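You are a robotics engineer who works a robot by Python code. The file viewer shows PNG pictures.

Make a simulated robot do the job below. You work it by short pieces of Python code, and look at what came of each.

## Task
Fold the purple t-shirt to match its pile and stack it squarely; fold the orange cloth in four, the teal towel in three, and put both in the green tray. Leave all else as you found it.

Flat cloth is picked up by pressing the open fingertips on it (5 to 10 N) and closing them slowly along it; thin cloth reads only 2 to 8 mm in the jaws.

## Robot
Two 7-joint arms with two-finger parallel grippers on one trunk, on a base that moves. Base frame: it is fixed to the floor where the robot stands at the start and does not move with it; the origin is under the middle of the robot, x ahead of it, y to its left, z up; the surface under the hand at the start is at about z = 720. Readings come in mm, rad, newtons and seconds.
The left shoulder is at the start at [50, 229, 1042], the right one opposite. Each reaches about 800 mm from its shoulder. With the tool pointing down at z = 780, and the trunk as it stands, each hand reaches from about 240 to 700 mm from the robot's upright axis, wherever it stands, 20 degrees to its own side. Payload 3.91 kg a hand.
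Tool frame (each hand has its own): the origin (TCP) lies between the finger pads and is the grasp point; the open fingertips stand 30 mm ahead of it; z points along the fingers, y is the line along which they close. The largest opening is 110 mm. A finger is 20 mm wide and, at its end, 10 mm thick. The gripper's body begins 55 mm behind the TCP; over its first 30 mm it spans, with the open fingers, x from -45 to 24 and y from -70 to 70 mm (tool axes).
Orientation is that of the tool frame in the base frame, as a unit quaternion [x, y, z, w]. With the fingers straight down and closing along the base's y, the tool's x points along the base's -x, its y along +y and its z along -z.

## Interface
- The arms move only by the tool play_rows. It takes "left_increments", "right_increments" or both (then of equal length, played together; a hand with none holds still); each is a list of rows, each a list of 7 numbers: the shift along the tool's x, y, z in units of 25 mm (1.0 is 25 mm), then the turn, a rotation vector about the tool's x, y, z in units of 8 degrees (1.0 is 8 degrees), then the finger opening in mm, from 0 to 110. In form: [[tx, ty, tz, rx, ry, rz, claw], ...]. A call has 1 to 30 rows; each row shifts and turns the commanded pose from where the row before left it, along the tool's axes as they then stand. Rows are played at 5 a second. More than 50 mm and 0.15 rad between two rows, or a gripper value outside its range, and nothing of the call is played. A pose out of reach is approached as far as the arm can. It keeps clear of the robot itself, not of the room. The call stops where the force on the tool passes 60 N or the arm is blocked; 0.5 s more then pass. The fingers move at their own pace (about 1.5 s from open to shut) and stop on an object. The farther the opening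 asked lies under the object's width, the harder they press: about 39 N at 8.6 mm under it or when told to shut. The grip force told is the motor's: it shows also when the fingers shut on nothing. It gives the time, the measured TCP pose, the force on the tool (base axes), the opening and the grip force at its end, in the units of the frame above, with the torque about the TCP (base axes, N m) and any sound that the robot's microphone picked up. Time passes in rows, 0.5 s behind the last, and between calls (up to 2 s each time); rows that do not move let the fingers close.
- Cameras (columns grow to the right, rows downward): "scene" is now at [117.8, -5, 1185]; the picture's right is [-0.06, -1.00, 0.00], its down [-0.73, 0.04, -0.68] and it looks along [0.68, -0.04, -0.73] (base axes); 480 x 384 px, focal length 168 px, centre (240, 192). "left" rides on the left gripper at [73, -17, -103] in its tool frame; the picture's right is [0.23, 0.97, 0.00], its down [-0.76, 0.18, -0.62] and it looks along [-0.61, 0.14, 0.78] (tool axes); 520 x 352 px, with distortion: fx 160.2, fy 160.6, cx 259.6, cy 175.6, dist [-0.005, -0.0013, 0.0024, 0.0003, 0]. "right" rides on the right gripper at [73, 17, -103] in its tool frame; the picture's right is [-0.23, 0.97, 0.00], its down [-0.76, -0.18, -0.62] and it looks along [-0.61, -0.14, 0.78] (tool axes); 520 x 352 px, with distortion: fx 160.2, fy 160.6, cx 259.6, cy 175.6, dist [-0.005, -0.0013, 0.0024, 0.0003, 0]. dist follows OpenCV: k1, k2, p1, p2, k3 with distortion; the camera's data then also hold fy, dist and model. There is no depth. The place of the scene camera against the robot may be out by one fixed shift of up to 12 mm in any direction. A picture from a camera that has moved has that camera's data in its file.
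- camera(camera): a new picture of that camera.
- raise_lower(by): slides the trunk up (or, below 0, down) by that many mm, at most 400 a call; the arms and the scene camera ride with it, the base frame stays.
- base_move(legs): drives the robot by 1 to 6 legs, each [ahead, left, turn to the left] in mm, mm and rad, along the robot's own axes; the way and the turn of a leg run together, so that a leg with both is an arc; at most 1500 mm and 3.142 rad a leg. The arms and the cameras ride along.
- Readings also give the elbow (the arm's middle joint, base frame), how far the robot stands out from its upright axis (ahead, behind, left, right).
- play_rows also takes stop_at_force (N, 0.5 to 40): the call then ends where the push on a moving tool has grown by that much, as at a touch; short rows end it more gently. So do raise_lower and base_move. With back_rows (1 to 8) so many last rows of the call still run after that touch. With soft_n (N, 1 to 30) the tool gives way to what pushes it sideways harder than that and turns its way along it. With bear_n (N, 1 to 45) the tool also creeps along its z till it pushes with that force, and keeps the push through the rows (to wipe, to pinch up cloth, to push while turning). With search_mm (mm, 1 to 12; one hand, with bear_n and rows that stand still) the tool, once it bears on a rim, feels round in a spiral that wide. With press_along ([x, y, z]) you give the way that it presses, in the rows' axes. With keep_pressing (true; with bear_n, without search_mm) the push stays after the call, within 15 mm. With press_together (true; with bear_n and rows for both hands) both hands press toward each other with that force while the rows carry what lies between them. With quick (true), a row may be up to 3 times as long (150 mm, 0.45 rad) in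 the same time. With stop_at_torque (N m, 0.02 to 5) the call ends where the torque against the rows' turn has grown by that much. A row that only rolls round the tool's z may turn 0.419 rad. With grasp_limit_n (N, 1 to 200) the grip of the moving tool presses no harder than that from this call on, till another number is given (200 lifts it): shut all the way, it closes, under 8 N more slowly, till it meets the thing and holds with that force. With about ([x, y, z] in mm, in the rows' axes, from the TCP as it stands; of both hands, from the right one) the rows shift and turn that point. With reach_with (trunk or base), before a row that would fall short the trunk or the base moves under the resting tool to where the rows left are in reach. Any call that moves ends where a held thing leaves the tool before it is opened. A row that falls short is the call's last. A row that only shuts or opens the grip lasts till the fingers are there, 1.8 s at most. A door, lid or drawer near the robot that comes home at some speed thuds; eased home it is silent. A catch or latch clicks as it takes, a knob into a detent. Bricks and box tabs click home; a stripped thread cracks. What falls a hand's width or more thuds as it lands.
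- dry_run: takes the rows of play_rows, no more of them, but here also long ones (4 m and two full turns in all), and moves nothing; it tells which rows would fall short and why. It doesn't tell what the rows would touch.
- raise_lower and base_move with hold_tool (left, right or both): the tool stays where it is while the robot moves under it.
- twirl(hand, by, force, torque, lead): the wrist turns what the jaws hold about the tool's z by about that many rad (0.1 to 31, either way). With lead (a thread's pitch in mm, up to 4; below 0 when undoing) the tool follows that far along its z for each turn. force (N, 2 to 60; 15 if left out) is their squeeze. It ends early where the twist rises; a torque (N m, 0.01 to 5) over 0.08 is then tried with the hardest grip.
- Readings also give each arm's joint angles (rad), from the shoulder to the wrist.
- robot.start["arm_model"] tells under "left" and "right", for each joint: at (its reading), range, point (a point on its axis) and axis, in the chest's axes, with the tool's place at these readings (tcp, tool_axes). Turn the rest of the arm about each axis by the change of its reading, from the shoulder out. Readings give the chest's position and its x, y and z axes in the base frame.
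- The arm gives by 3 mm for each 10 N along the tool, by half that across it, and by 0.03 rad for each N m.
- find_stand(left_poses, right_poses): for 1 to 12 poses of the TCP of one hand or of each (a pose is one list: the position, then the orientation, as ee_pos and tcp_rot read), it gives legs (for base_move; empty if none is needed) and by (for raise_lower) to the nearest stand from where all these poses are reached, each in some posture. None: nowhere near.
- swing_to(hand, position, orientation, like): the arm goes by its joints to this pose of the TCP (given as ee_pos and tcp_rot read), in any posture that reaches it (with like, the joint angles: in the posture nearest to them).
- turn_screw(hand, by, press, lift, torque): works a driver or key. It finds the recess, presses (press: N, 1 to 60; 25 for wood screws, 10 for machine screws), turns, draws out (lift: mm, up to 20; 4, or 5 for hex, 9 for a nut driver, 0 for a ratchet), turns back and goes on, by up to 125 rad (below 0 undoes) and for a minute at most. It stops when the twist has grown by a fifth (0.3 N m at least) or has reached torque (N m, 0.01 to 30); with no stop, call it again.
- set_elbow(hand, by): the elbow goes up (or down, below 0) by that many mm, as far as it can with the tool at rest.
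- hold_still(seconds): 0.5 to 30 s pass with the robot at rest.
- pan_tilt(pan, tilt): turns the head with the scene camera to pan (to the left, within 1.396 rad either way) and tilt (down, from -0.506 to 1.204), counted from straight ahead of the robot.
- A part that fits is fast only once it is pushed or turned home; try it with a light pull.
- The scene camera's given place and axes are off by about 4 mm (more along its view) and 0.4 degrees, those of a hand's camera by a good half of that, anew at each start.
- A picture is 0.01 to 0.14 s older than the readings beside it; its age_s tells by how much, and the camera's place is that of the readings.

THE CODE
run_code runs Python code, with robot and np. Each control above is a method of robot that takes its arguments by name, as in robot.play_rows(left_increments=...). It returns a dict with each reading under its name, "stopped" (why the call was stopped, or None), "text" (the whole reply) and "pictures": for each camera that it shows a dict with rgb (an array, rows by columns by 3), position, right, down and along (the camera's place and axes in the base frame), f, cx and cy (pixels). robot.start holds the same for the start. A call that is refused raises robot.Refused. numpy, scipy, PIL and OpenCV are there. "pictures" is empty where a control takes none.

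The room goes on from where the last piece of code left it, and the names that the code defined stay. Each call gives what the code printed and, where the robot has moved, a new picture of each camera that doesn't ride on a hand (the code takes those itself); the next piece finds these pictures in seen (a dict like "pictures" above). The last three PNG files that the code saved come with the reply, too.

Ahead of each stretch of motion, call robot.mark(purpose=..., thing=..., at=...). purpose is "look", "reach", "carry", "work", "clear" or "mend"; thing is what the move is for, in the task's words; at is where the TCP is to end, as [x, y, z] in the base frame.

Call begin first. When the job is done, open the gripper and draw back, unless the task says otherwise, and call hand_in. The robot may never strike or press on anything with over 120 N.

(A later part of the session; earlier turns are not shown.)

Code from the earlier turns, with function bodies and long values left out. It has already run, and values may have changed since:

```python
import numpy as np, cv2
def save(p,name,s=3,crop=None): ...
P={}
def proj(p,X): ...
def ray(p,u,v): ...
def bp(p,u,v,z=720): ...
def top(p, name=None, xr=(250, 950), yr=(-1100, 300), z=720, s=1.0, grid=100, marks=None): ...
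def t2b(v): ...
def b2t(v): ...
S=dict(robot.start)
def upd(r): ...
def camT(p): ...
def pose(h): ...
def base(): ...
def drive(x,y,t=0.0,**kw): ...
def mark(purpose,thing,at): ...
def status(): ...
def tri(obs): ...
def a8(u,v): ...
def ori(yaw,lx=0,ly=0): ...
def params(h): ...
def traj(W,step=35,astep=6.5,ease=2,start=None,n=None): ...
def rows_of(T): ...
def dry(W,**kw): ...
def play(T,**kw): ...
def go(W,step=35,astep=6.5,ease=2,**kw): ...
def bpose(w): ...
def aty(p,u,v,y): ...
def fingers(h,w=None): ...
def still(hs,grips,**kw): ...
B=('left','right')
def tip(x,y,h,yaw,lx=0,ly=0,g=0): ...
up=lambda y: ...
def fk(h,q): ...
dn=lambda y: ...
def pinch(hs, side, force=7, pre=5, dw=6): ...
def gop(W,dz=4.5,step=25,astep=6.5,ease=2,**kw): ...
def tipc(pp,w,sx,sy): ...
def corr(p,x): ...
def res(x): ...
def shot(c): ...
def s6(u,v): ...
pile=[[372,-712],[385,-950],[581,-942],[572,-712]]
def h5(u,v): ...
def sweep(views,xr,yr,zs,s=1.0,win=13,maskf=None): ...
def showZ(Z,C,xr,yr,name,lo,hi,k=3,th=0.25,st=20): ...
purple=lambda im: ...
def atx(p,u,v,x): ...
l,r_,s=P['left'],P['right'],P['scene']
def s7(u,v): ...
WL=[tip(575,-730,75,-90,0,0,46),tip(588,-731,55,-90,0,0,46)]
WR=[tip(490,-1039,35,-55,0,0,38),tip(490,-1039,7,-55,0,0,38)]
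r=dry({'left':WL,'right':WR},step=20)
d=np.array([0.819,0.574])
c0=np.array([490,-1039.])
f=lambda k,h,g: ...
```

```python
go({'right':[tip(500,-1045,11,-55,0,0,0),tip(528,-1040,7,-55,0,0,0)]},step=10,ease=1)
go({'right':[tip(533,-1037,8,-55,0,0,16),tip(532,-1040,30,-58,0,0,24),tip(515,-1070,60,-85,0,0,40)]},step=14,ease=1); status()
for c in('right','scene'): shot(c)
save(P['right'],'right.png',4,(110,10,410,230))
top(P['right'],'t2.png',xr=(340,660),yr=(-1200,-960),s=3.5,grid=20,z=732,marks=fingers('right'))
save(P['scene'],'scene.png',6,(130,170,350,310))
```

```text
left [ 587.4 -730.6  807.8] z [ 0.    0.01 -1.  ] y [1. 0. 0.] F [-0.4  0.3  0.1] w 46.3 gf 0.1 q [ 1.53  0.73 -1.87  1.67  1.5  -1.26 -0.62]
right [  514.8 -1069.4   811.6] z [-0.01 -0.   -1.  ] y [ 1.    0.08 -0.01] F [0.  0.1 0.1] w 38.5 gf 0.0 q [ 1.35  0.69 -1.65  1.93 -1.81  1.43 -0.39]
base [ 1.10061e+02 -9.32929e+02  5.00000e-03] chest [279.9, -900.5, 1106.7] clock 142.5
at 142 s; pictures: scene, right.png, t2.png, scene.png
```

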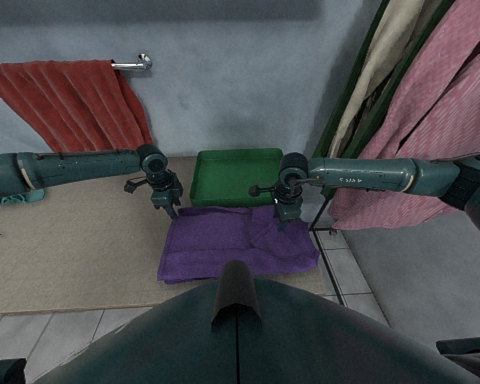

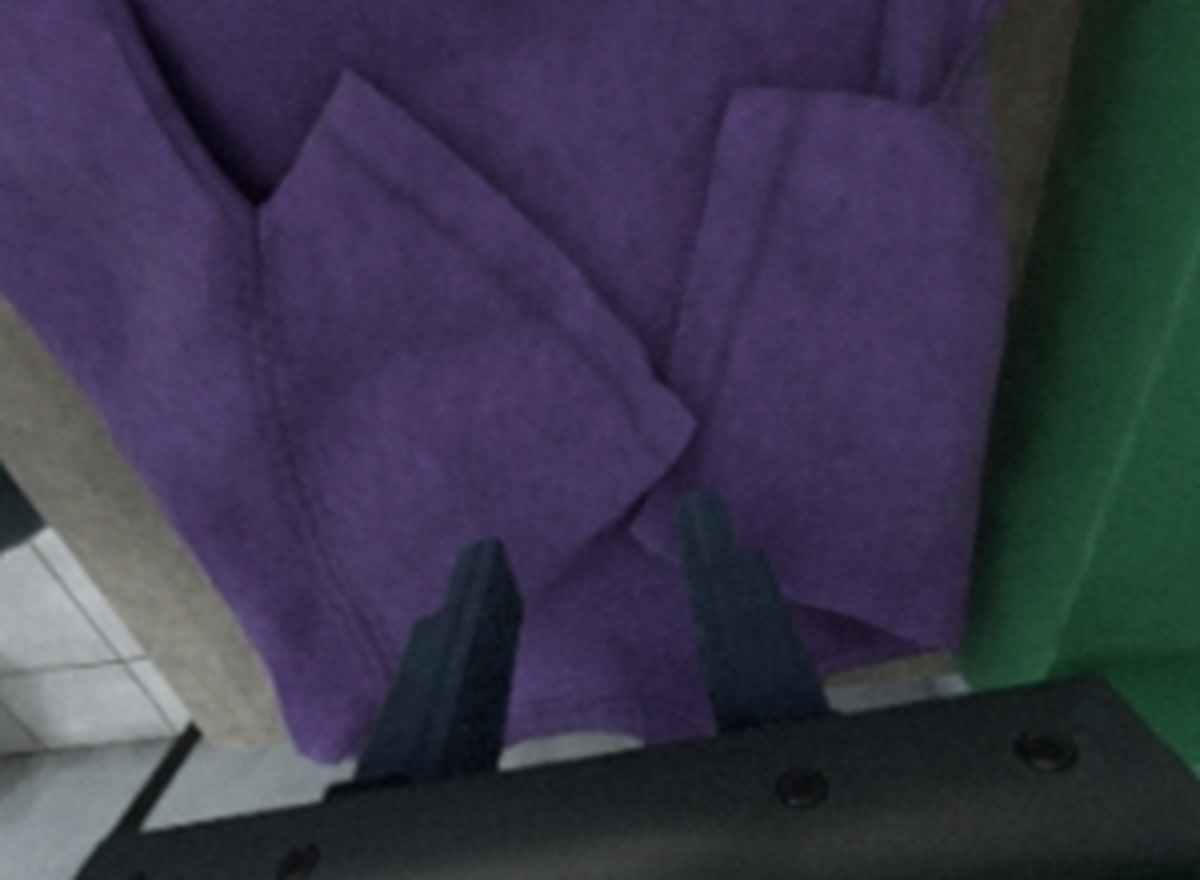

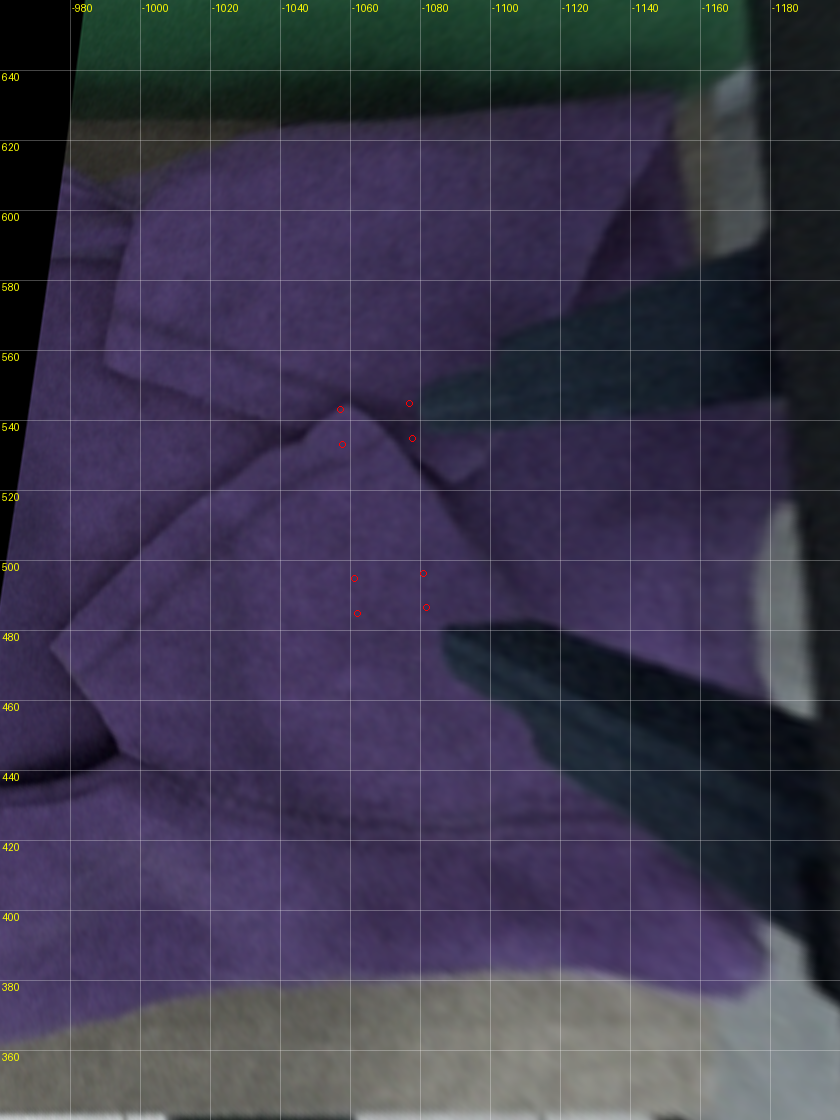

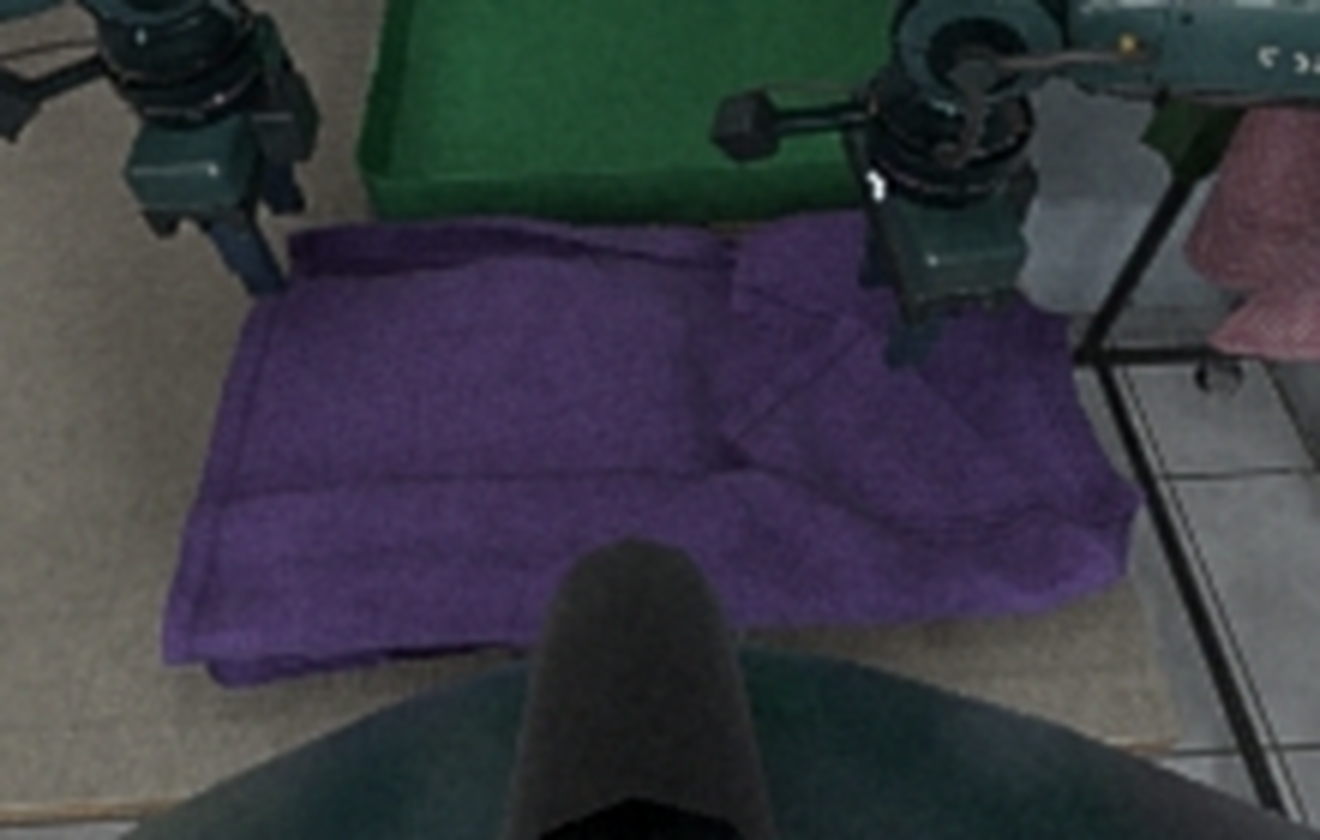

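```python
shot('left'); save(P['left'],'left.png',5,(120,20,400,230))
save(P['scene'],'scene.png',16,(165,195,235,235))
```

```text
at 142 s; pictures: left.png, scene.png
```

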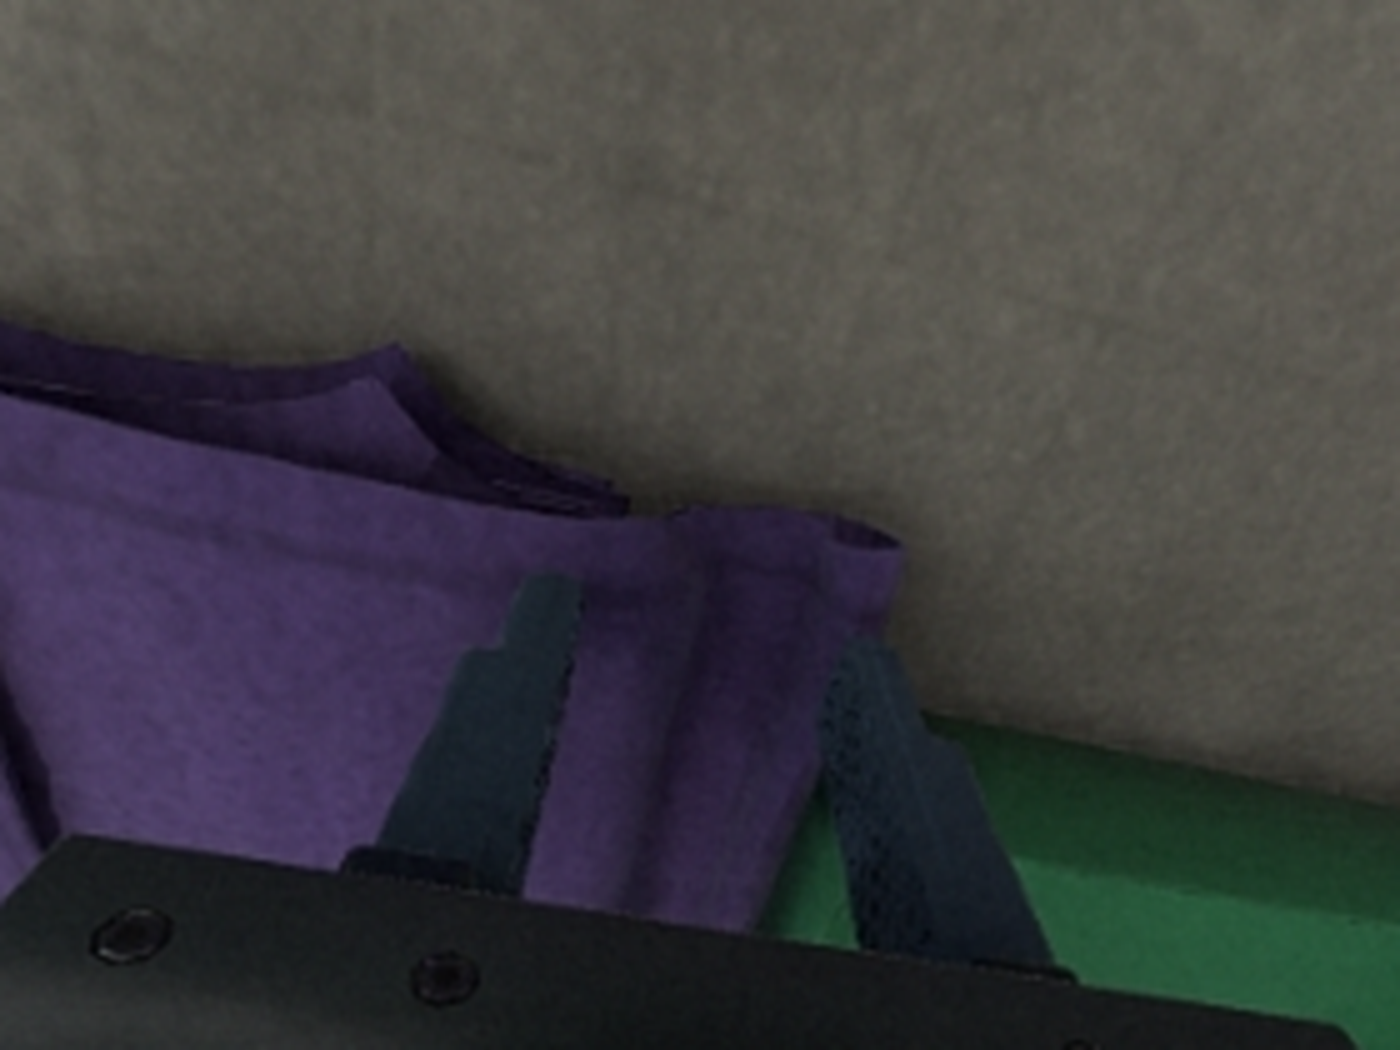

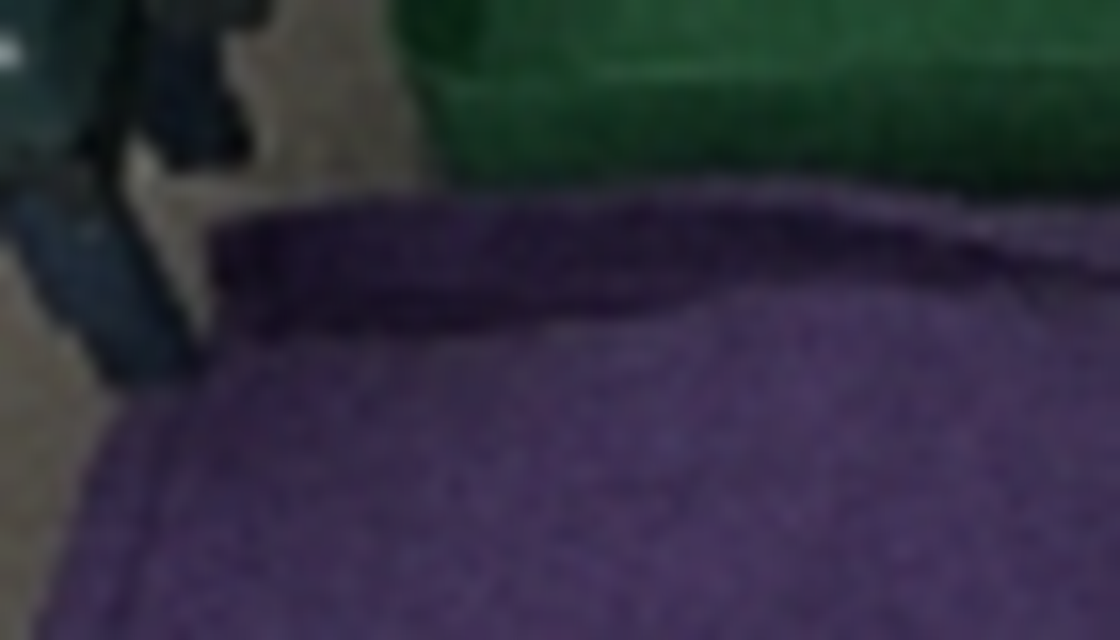

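```python
c,e=tri([(P['left'],*h5(903,546)),(P['scene'],165+212/16,195+228/16)]); print(c,e)
print('valley',bp(P['left'],*h5(740,505),725),'edge further',bp(P['left'],*h5(815,770),c[2]),bp(P['scene'],165+420/16,195+195/16,c[2]))
```

```text
[ 631.  -716.4  734.4] [[-0.9, -1.0], [0.2, -0.4]]
valley [ 594.8786611  -719.77497315  725.        ] edge further [ 633.20840846 -783.65701802  734.4       ] [ 636.36662248 -764.33955857  734.4       ]
at 142 s; pictures: none, as the robot has not moved
```

```python
WL=[tip(622,-731,40,-90,0,0,34),tip(626,-731,3,-90,0,0,34)]
WR=[tip(540,-1096,38,-90,0,0,44),tip(541,-1097,4.5,-90,0,0,44)]
r=dry({'left':WL,'right':WR},step=14)
if 'every row' in r['text']:
    mark('mend','purple t-shirt',[626,-731,755])
    go({'left':WL,'right':WR},step=14); status()
    for c in('left','right'): shot(c); save(P[c],c+'.png',5,(120,20,400,230))
```

```text
rows 8 | every row is in reach
left [ 626.6 -732.1  754.9] z [ 0. -0. -1.] y [ 1.   -0.01  0.  ] F [-0.3  0.2  0.4] w 35.9 gf 0.1 q [ 1.43  0.61 -1.87  1.4   1.51 -1.17 -0.76]
right [  541.3 -1096.9   756.6] z [ 0. -0. -1.] y [1.   0.01 0.  ] F [ 0.1 -0.3  0.3] w 43.4 gf 0.1 q [ 1.26  0.7  -1.68  1.78 -1.88  1.32 -0.44]
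base [ 1.10061e+02 -9.32929e+02  5.00000e-03] chest [280.0, -900.4, 1107.4] clock 144.6
at 145 s; pictures: scene, left.png, right.png
```

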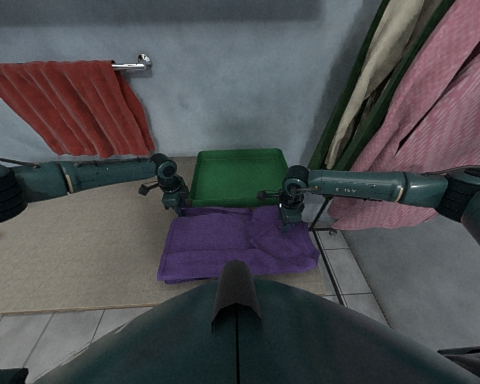

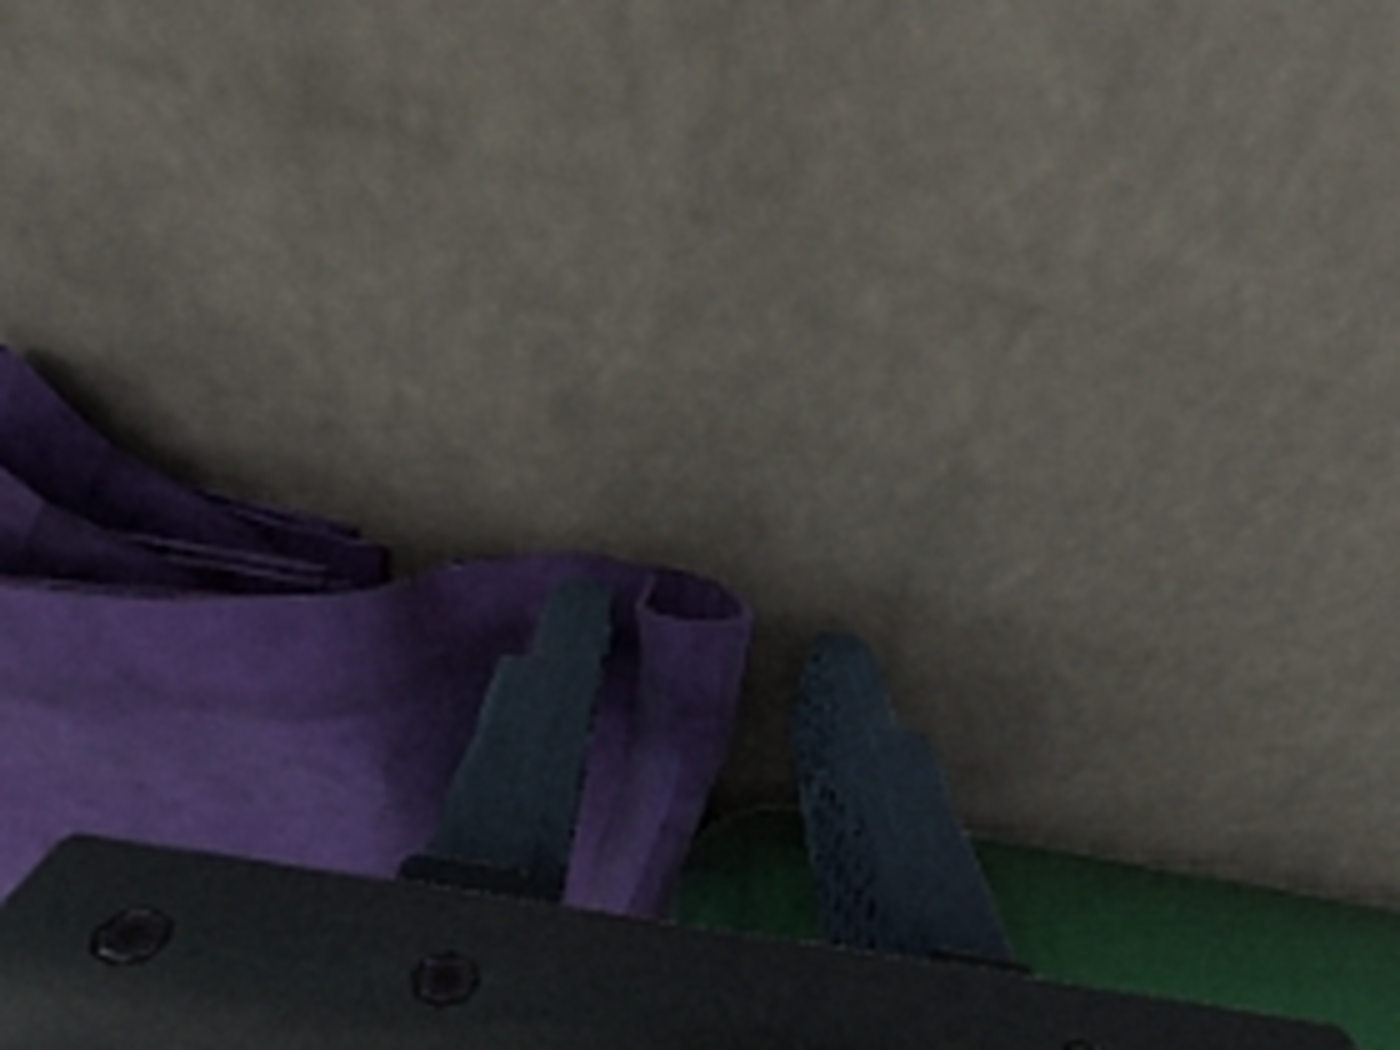

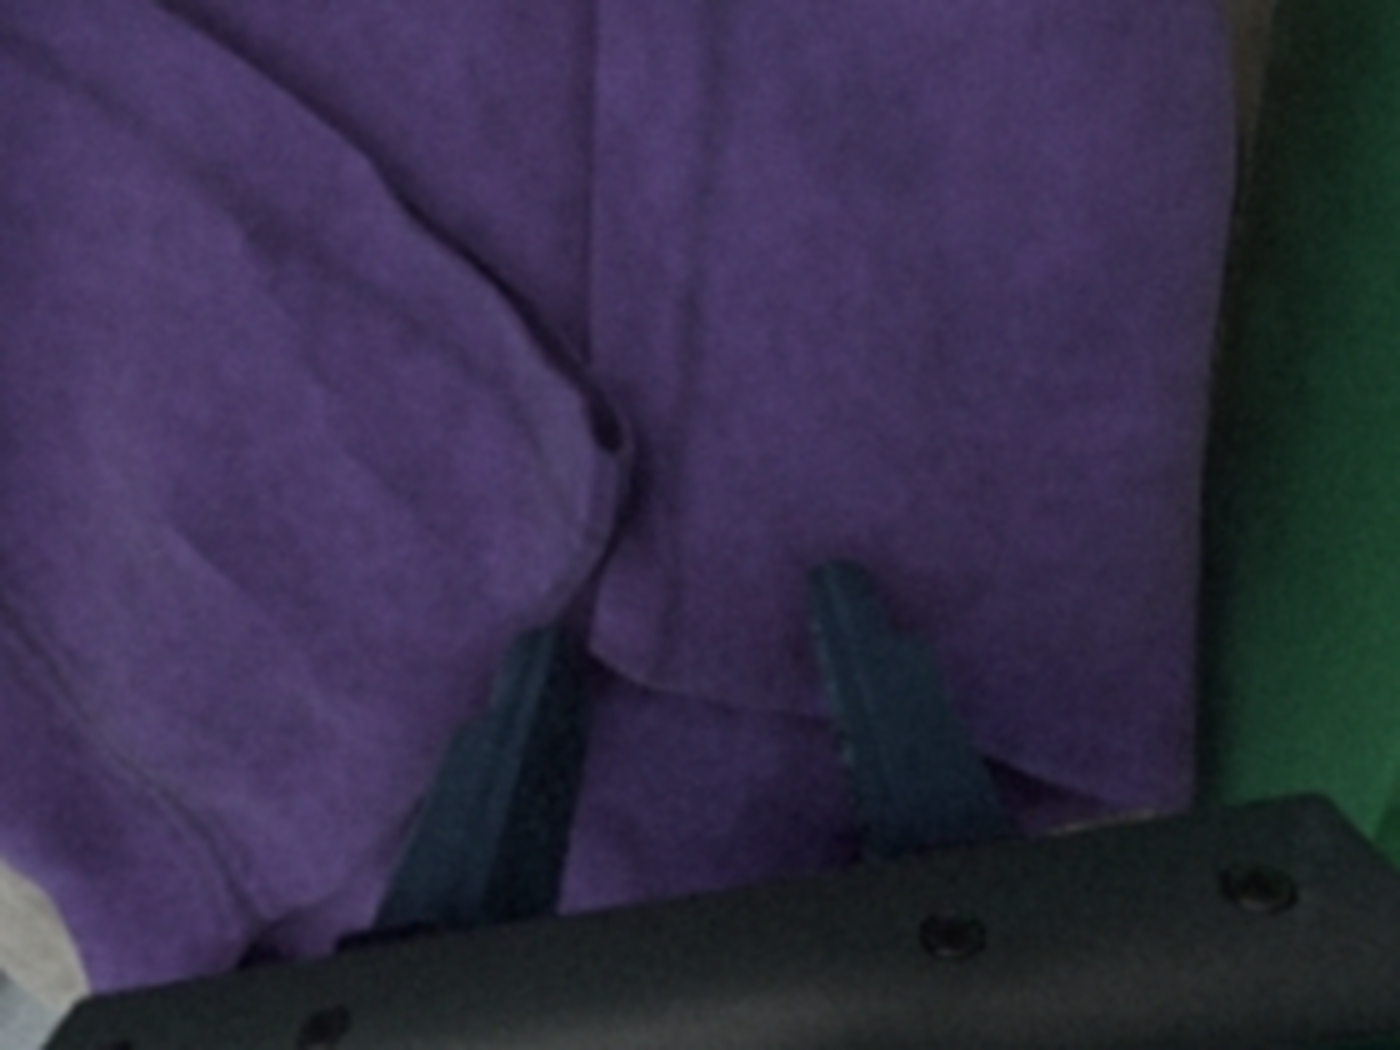

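```python
WL=[tip(621,-731,2.5,-90,0,0,24),tip(616,-731,2.5,-90,0,0,13),tip(611,-731,2.5,-90,0,0,0)]
WR=[tip(534,-1096,3.8,-90,0,0,30),tip(527,-1096,3.8,-90,0,0,16),tip(521,-1096,3.8,-90,0,0,0)]
go({'left':WL,'right':WR},step=3,ease=1); still(B,[0,0]); status()
go({'left':[tip(606,-731,28,-90,0,0,0)],'right':[tip(517,-1094,26,-90,0,0,0)]},step=10,ease=1); status()
for c in('left','right'): shot(c); save(P[c],c+'.png',5,(120,20,400,230))
```

```text
left [ 610.7 -730.5  754.8] z [-0.01 -0.   -1.  ] y [ 1.    0.   -0.01] F [0.  0.  0.3] w 2.5 gf 38.8 q [ 1.43  0.64 -1.88  1.47  1.49 -1.17 -0.72]
right [  521.5 -1095.7   756.3] z [ 0.  0. -1.] y [ 1. -0.  0.] F [ 0.9 -0.1  0.3] w 2.2 gf 38.7 q [ 1.24  0.73 -1.69  1.85 -1.91  1.32 -0.39]
base [ 1.10061e+02 -9.32929e+02  5.00000e-03] chest [280.1, -900.4, 1107.4] clock 147.2
left [ 605.9 -731.2  780.1] z [-0.  0. -1.] y [ 1.  0. -0.] F [-0.1  0.1 -0.2] w 2.5 gf 39.1 q [ 1.47  0.67 -1.86  1.54  1.5  -1.22 -0.69]
right [  517.2 -1094.3   777.9] z [-0.  0. -1.] y [ 1. -0. -0.] F [ 0.7 -0.1 -0.1] w 2.2 gf 38.7 q [ 1.27  0.75 -1.67  1.9  -1.88  1.36 -0.37]
base [ 1.10061e+02 -9.32929e+02  5.00000e-03] chest [280.1, -900.5, 1107.4] clock 148.4
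at 148 s; pictures: scene, left.png, right.png
```

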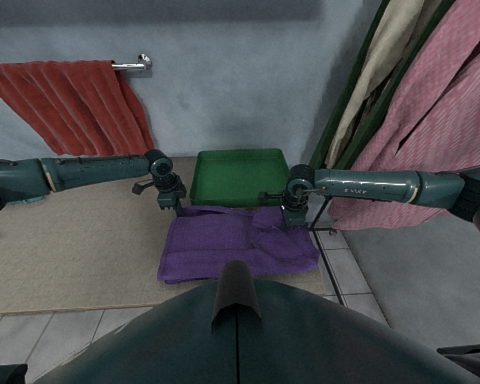

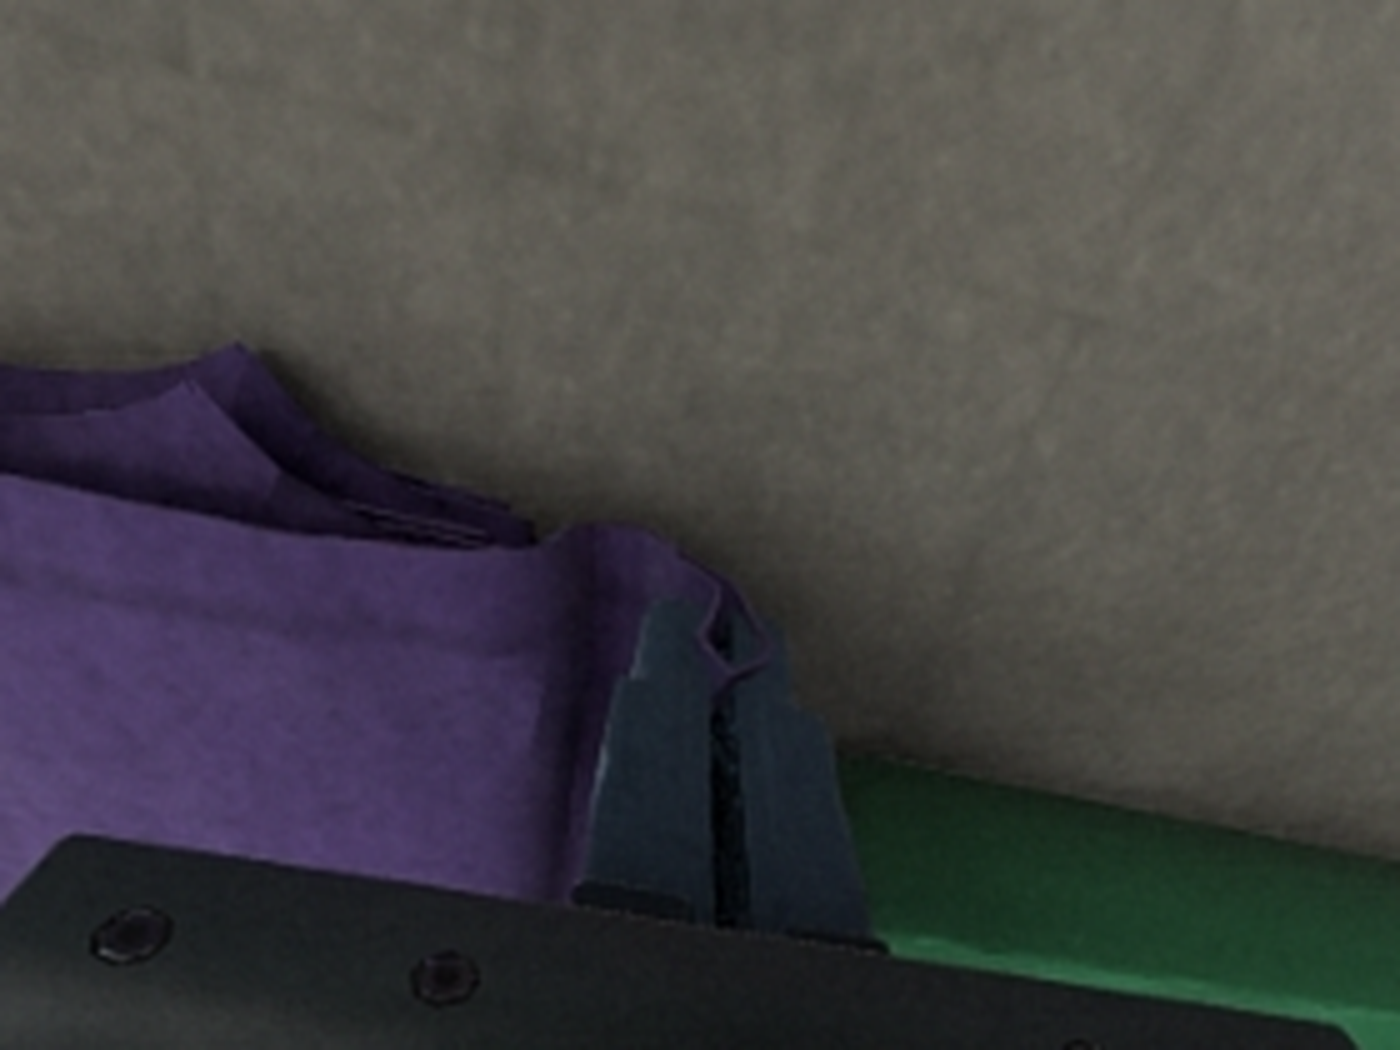

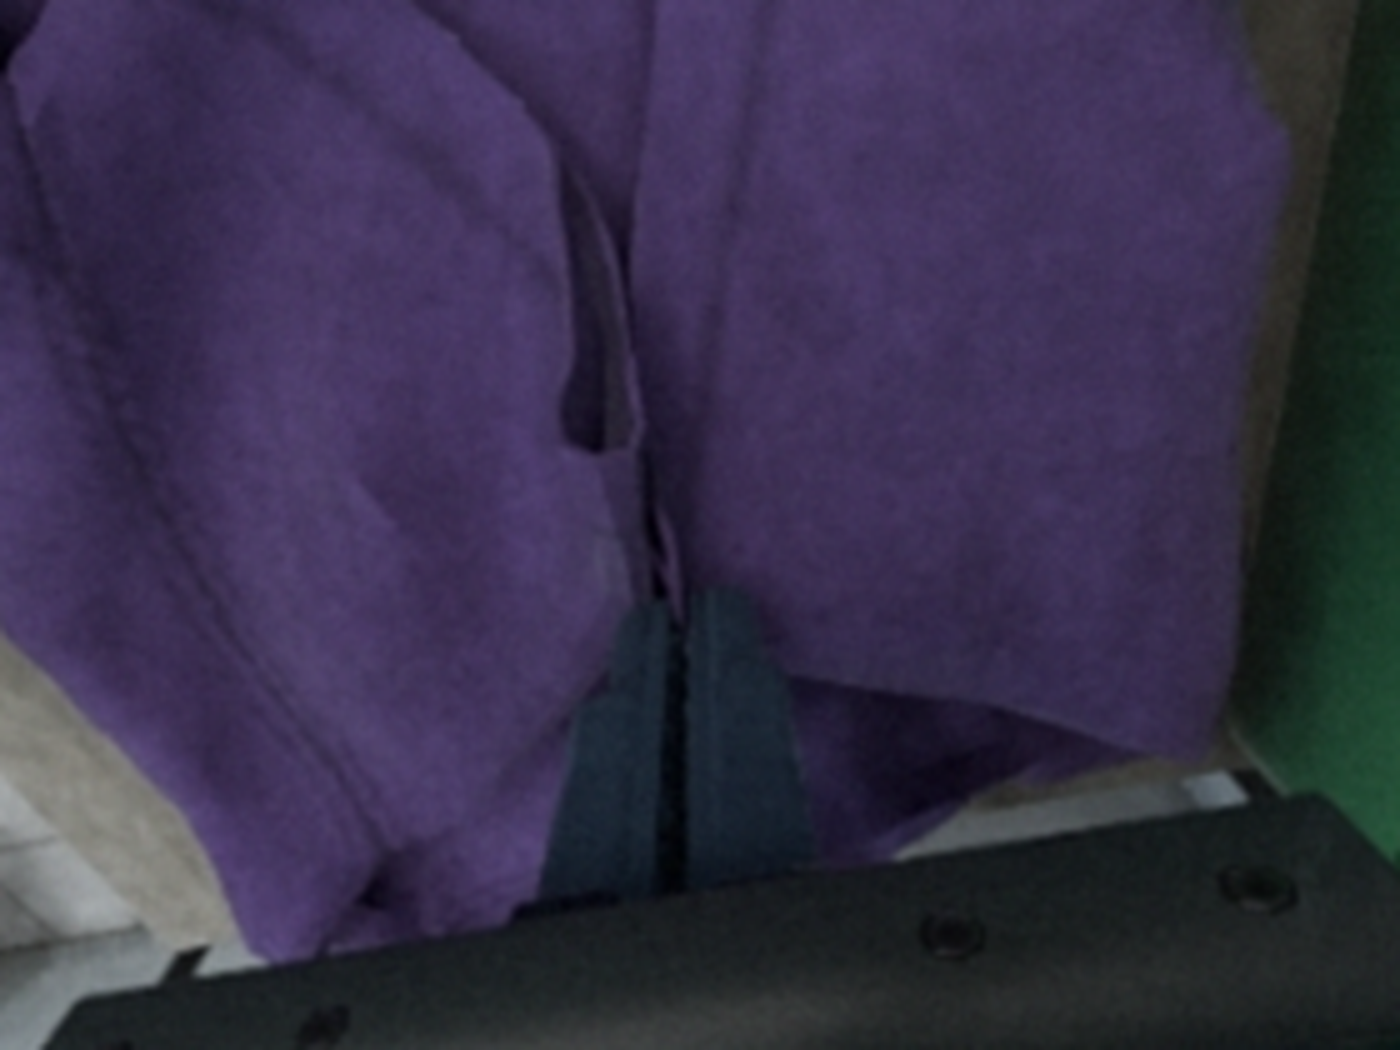

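```python
WL=[tip(596,-731,68,-90,3,0,0),tip(565,-731,78,-90,10,0,0),tip(538,-731,60,-90,18,0,0),tip(526,-731,46,-90,22,0,0)]
WR=[tip(530,-1085,85,-90,2,0,0),tip(495,-1074,95,-90,6,0,0),tip(445,-1067,58,-90,12,0,0),tip(422,-1065,22,-90,15,0,0)]
r=dry({'left':WL,'right':WR},step=18)
if 'every row' in r['text']: go({'left':WL,'right':WR},step=18)
status(); print(b2t(S['right_elbow']))
for c in('left','right','scene'): shot(c)
for c in('left','right'): save(P[c],c+'.png',2.5)
top(P['scene'],'t1.png',xr=(330,680),yr=(-1220,-660),s=2.5,grid=25,z=760,marks=pile)
```

```text
rows 14 | every row is in reach
left [ 514.3 -731.3  794.6] z [ 0.38 -0.   -0.92] y [ 0.92 -0.    0.38] F [-0.  -0.1  0.3] w 2.5 gf 38.9 q [ 1.47  0.95 -1.98  2.2   0.81 -1.14 -0.1 ]
right [  413.3 -1064.    773.2] z [ 0.26 -0.01 -0.97] y [0.97 0.   0.26] F [ 0.2 -0.2 -0.2] w 2.2 gf 39.3 q [ 1.19  0.74 -1.84  2.35 -2.4   1.47  0.17]
base [ 1.10061e+02 -9.32929e+02  5.00000e-03] chest [280.1, -900.4, 1107.5] clock 151.6
[  387.76342706 -1357.70834299  1012.1       ]
at 152 s; pictures: scene, left.png, right.png, t1.png
```

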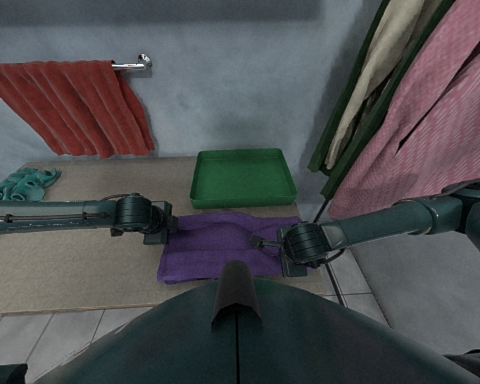

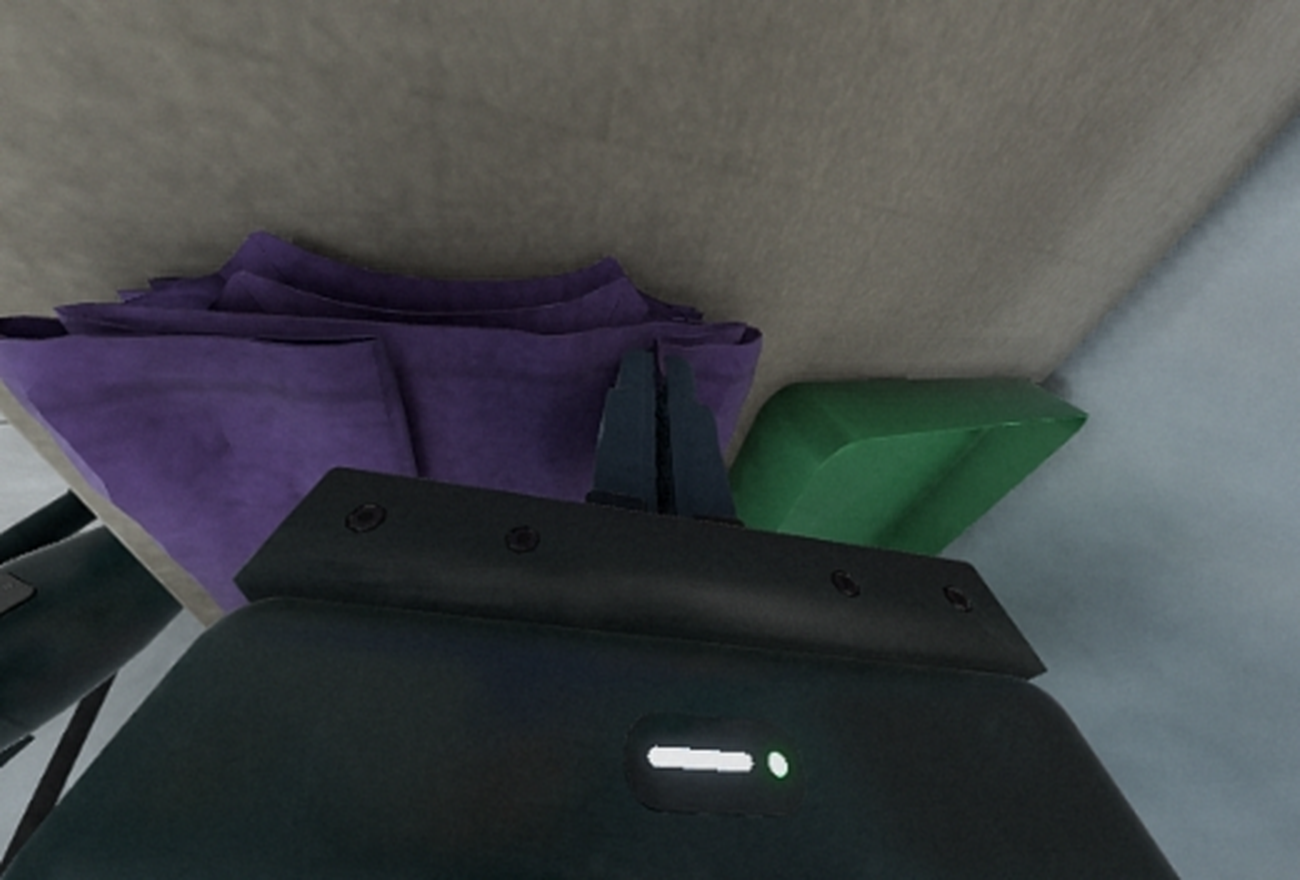

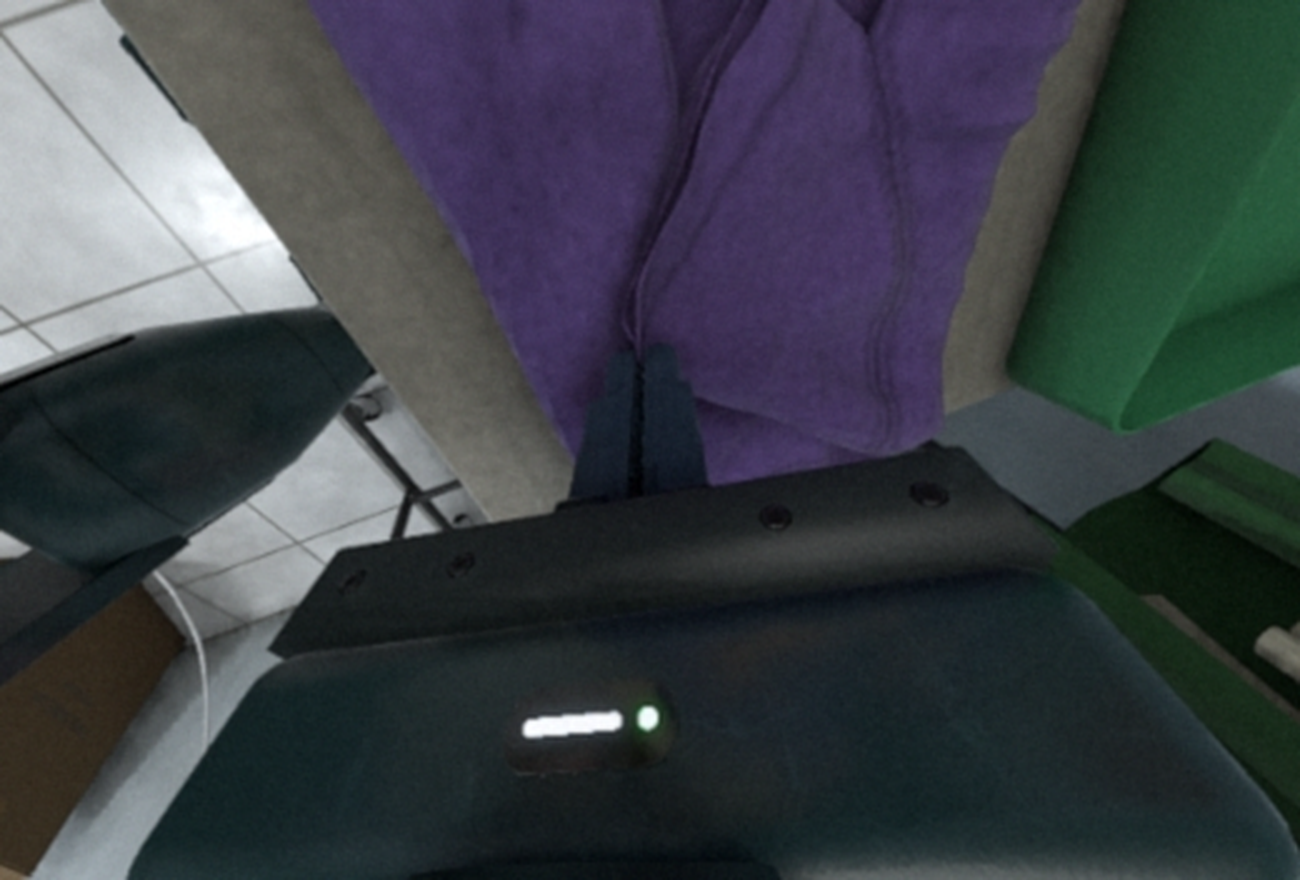

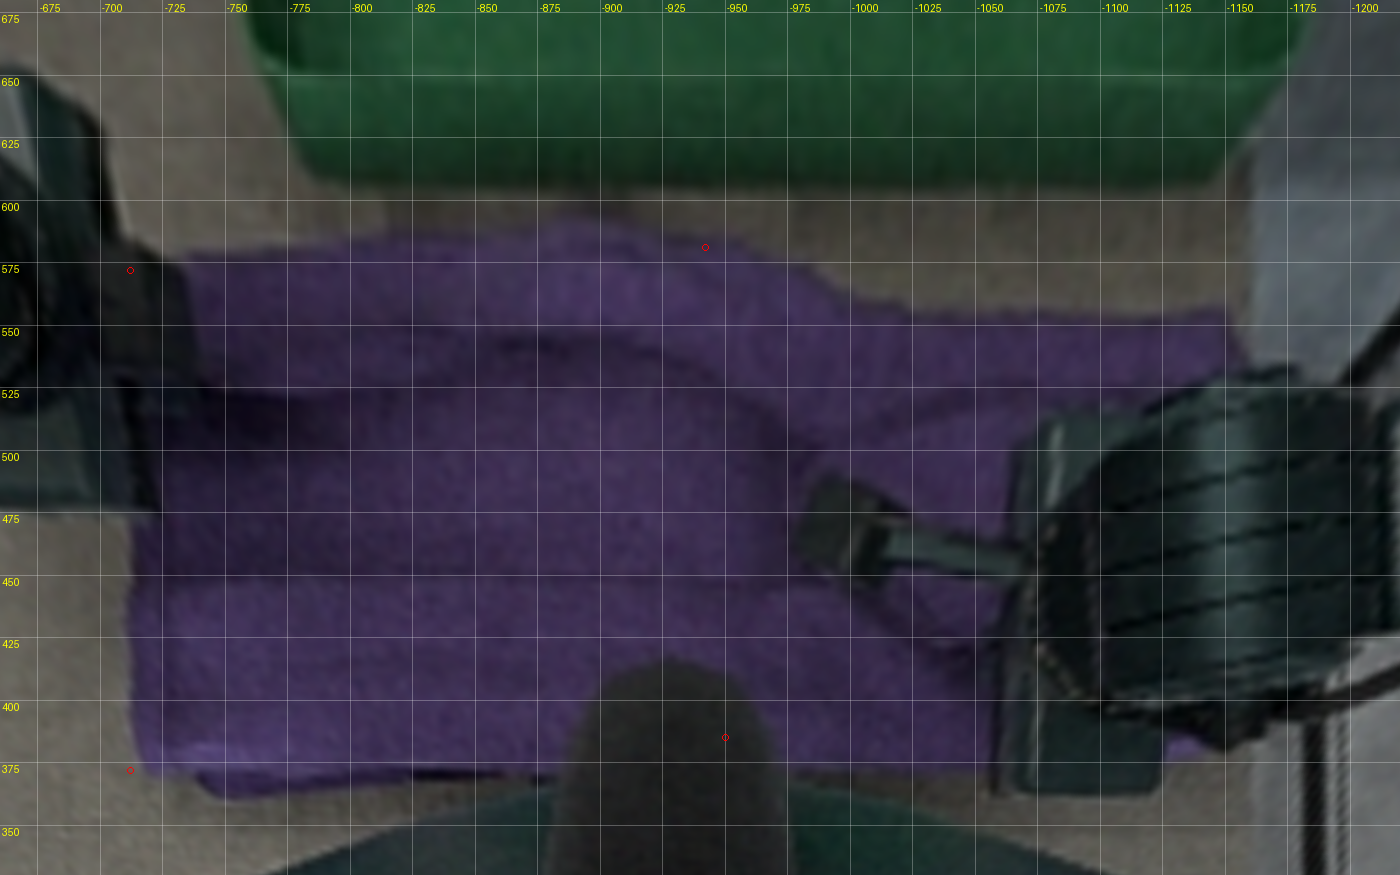

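```python
WL=[tip(520,-731,44,-90,22,0,0),tip(508,-731,44,-90,18,0,24),tip(494,-731,45,-90,12,0,30),tip(488,-735,62,-90,8,0,34),tip(484,-760,105,-85,4,0,44)]
WR=[tip(422,-1065,18,-90,15,0,0),tip(411,-1065,18,-90,12,0,22),tip(399,-1065,19,-90,7,0,28),tip(398,-1066,40,-90,4,0,34),tip(420,-1075,90,-97,2,0,44)]
r=dry({'left':WL,'right':WR},step=12)
if 'every row' in r['text']:
    go({'left':WL,'right':WR},step=12)
    for c in('left','right','scene'): shot(c)
    P9=dict(P)
    top(P['scene'],'t1.png',xr=(330,680),yr=(-1220,-660),s=2.5,grid=25,z=760,marks=pile)
    for c in('left','right'): save(P[c],c+'.png',2.5)
status()
```

```text
rows 11 | every row is in reach
left [ 482.3 -759.6  857.9] z [ 0.07 -0.   -1.  ] y [0.99 0.08 0.07] F [0.  0.1 0.3] w 45.1 gf 0.1 q [ 1.64  0.87 -1.87  2.18  1.4  -1.33 -0.16]
right [  419.3 -1076.    841.5] z [ 0.04  0.   -1.  ] y [ 0.99 -0.12  0.04] F [ 0.3 -0.1  0. ] w 43.0 gf 0.1 q [ 1.35  0.81 -1.64  2.34 -1.88  1.51  0.1 ]
base [ 1.10061e+02 -9.32929e+02  5.00000e-03] chest [280.2, -900.6, 1105.7] clock 155.1
at 155 s; pictures: scene, t1.png, left.png, right.png
```

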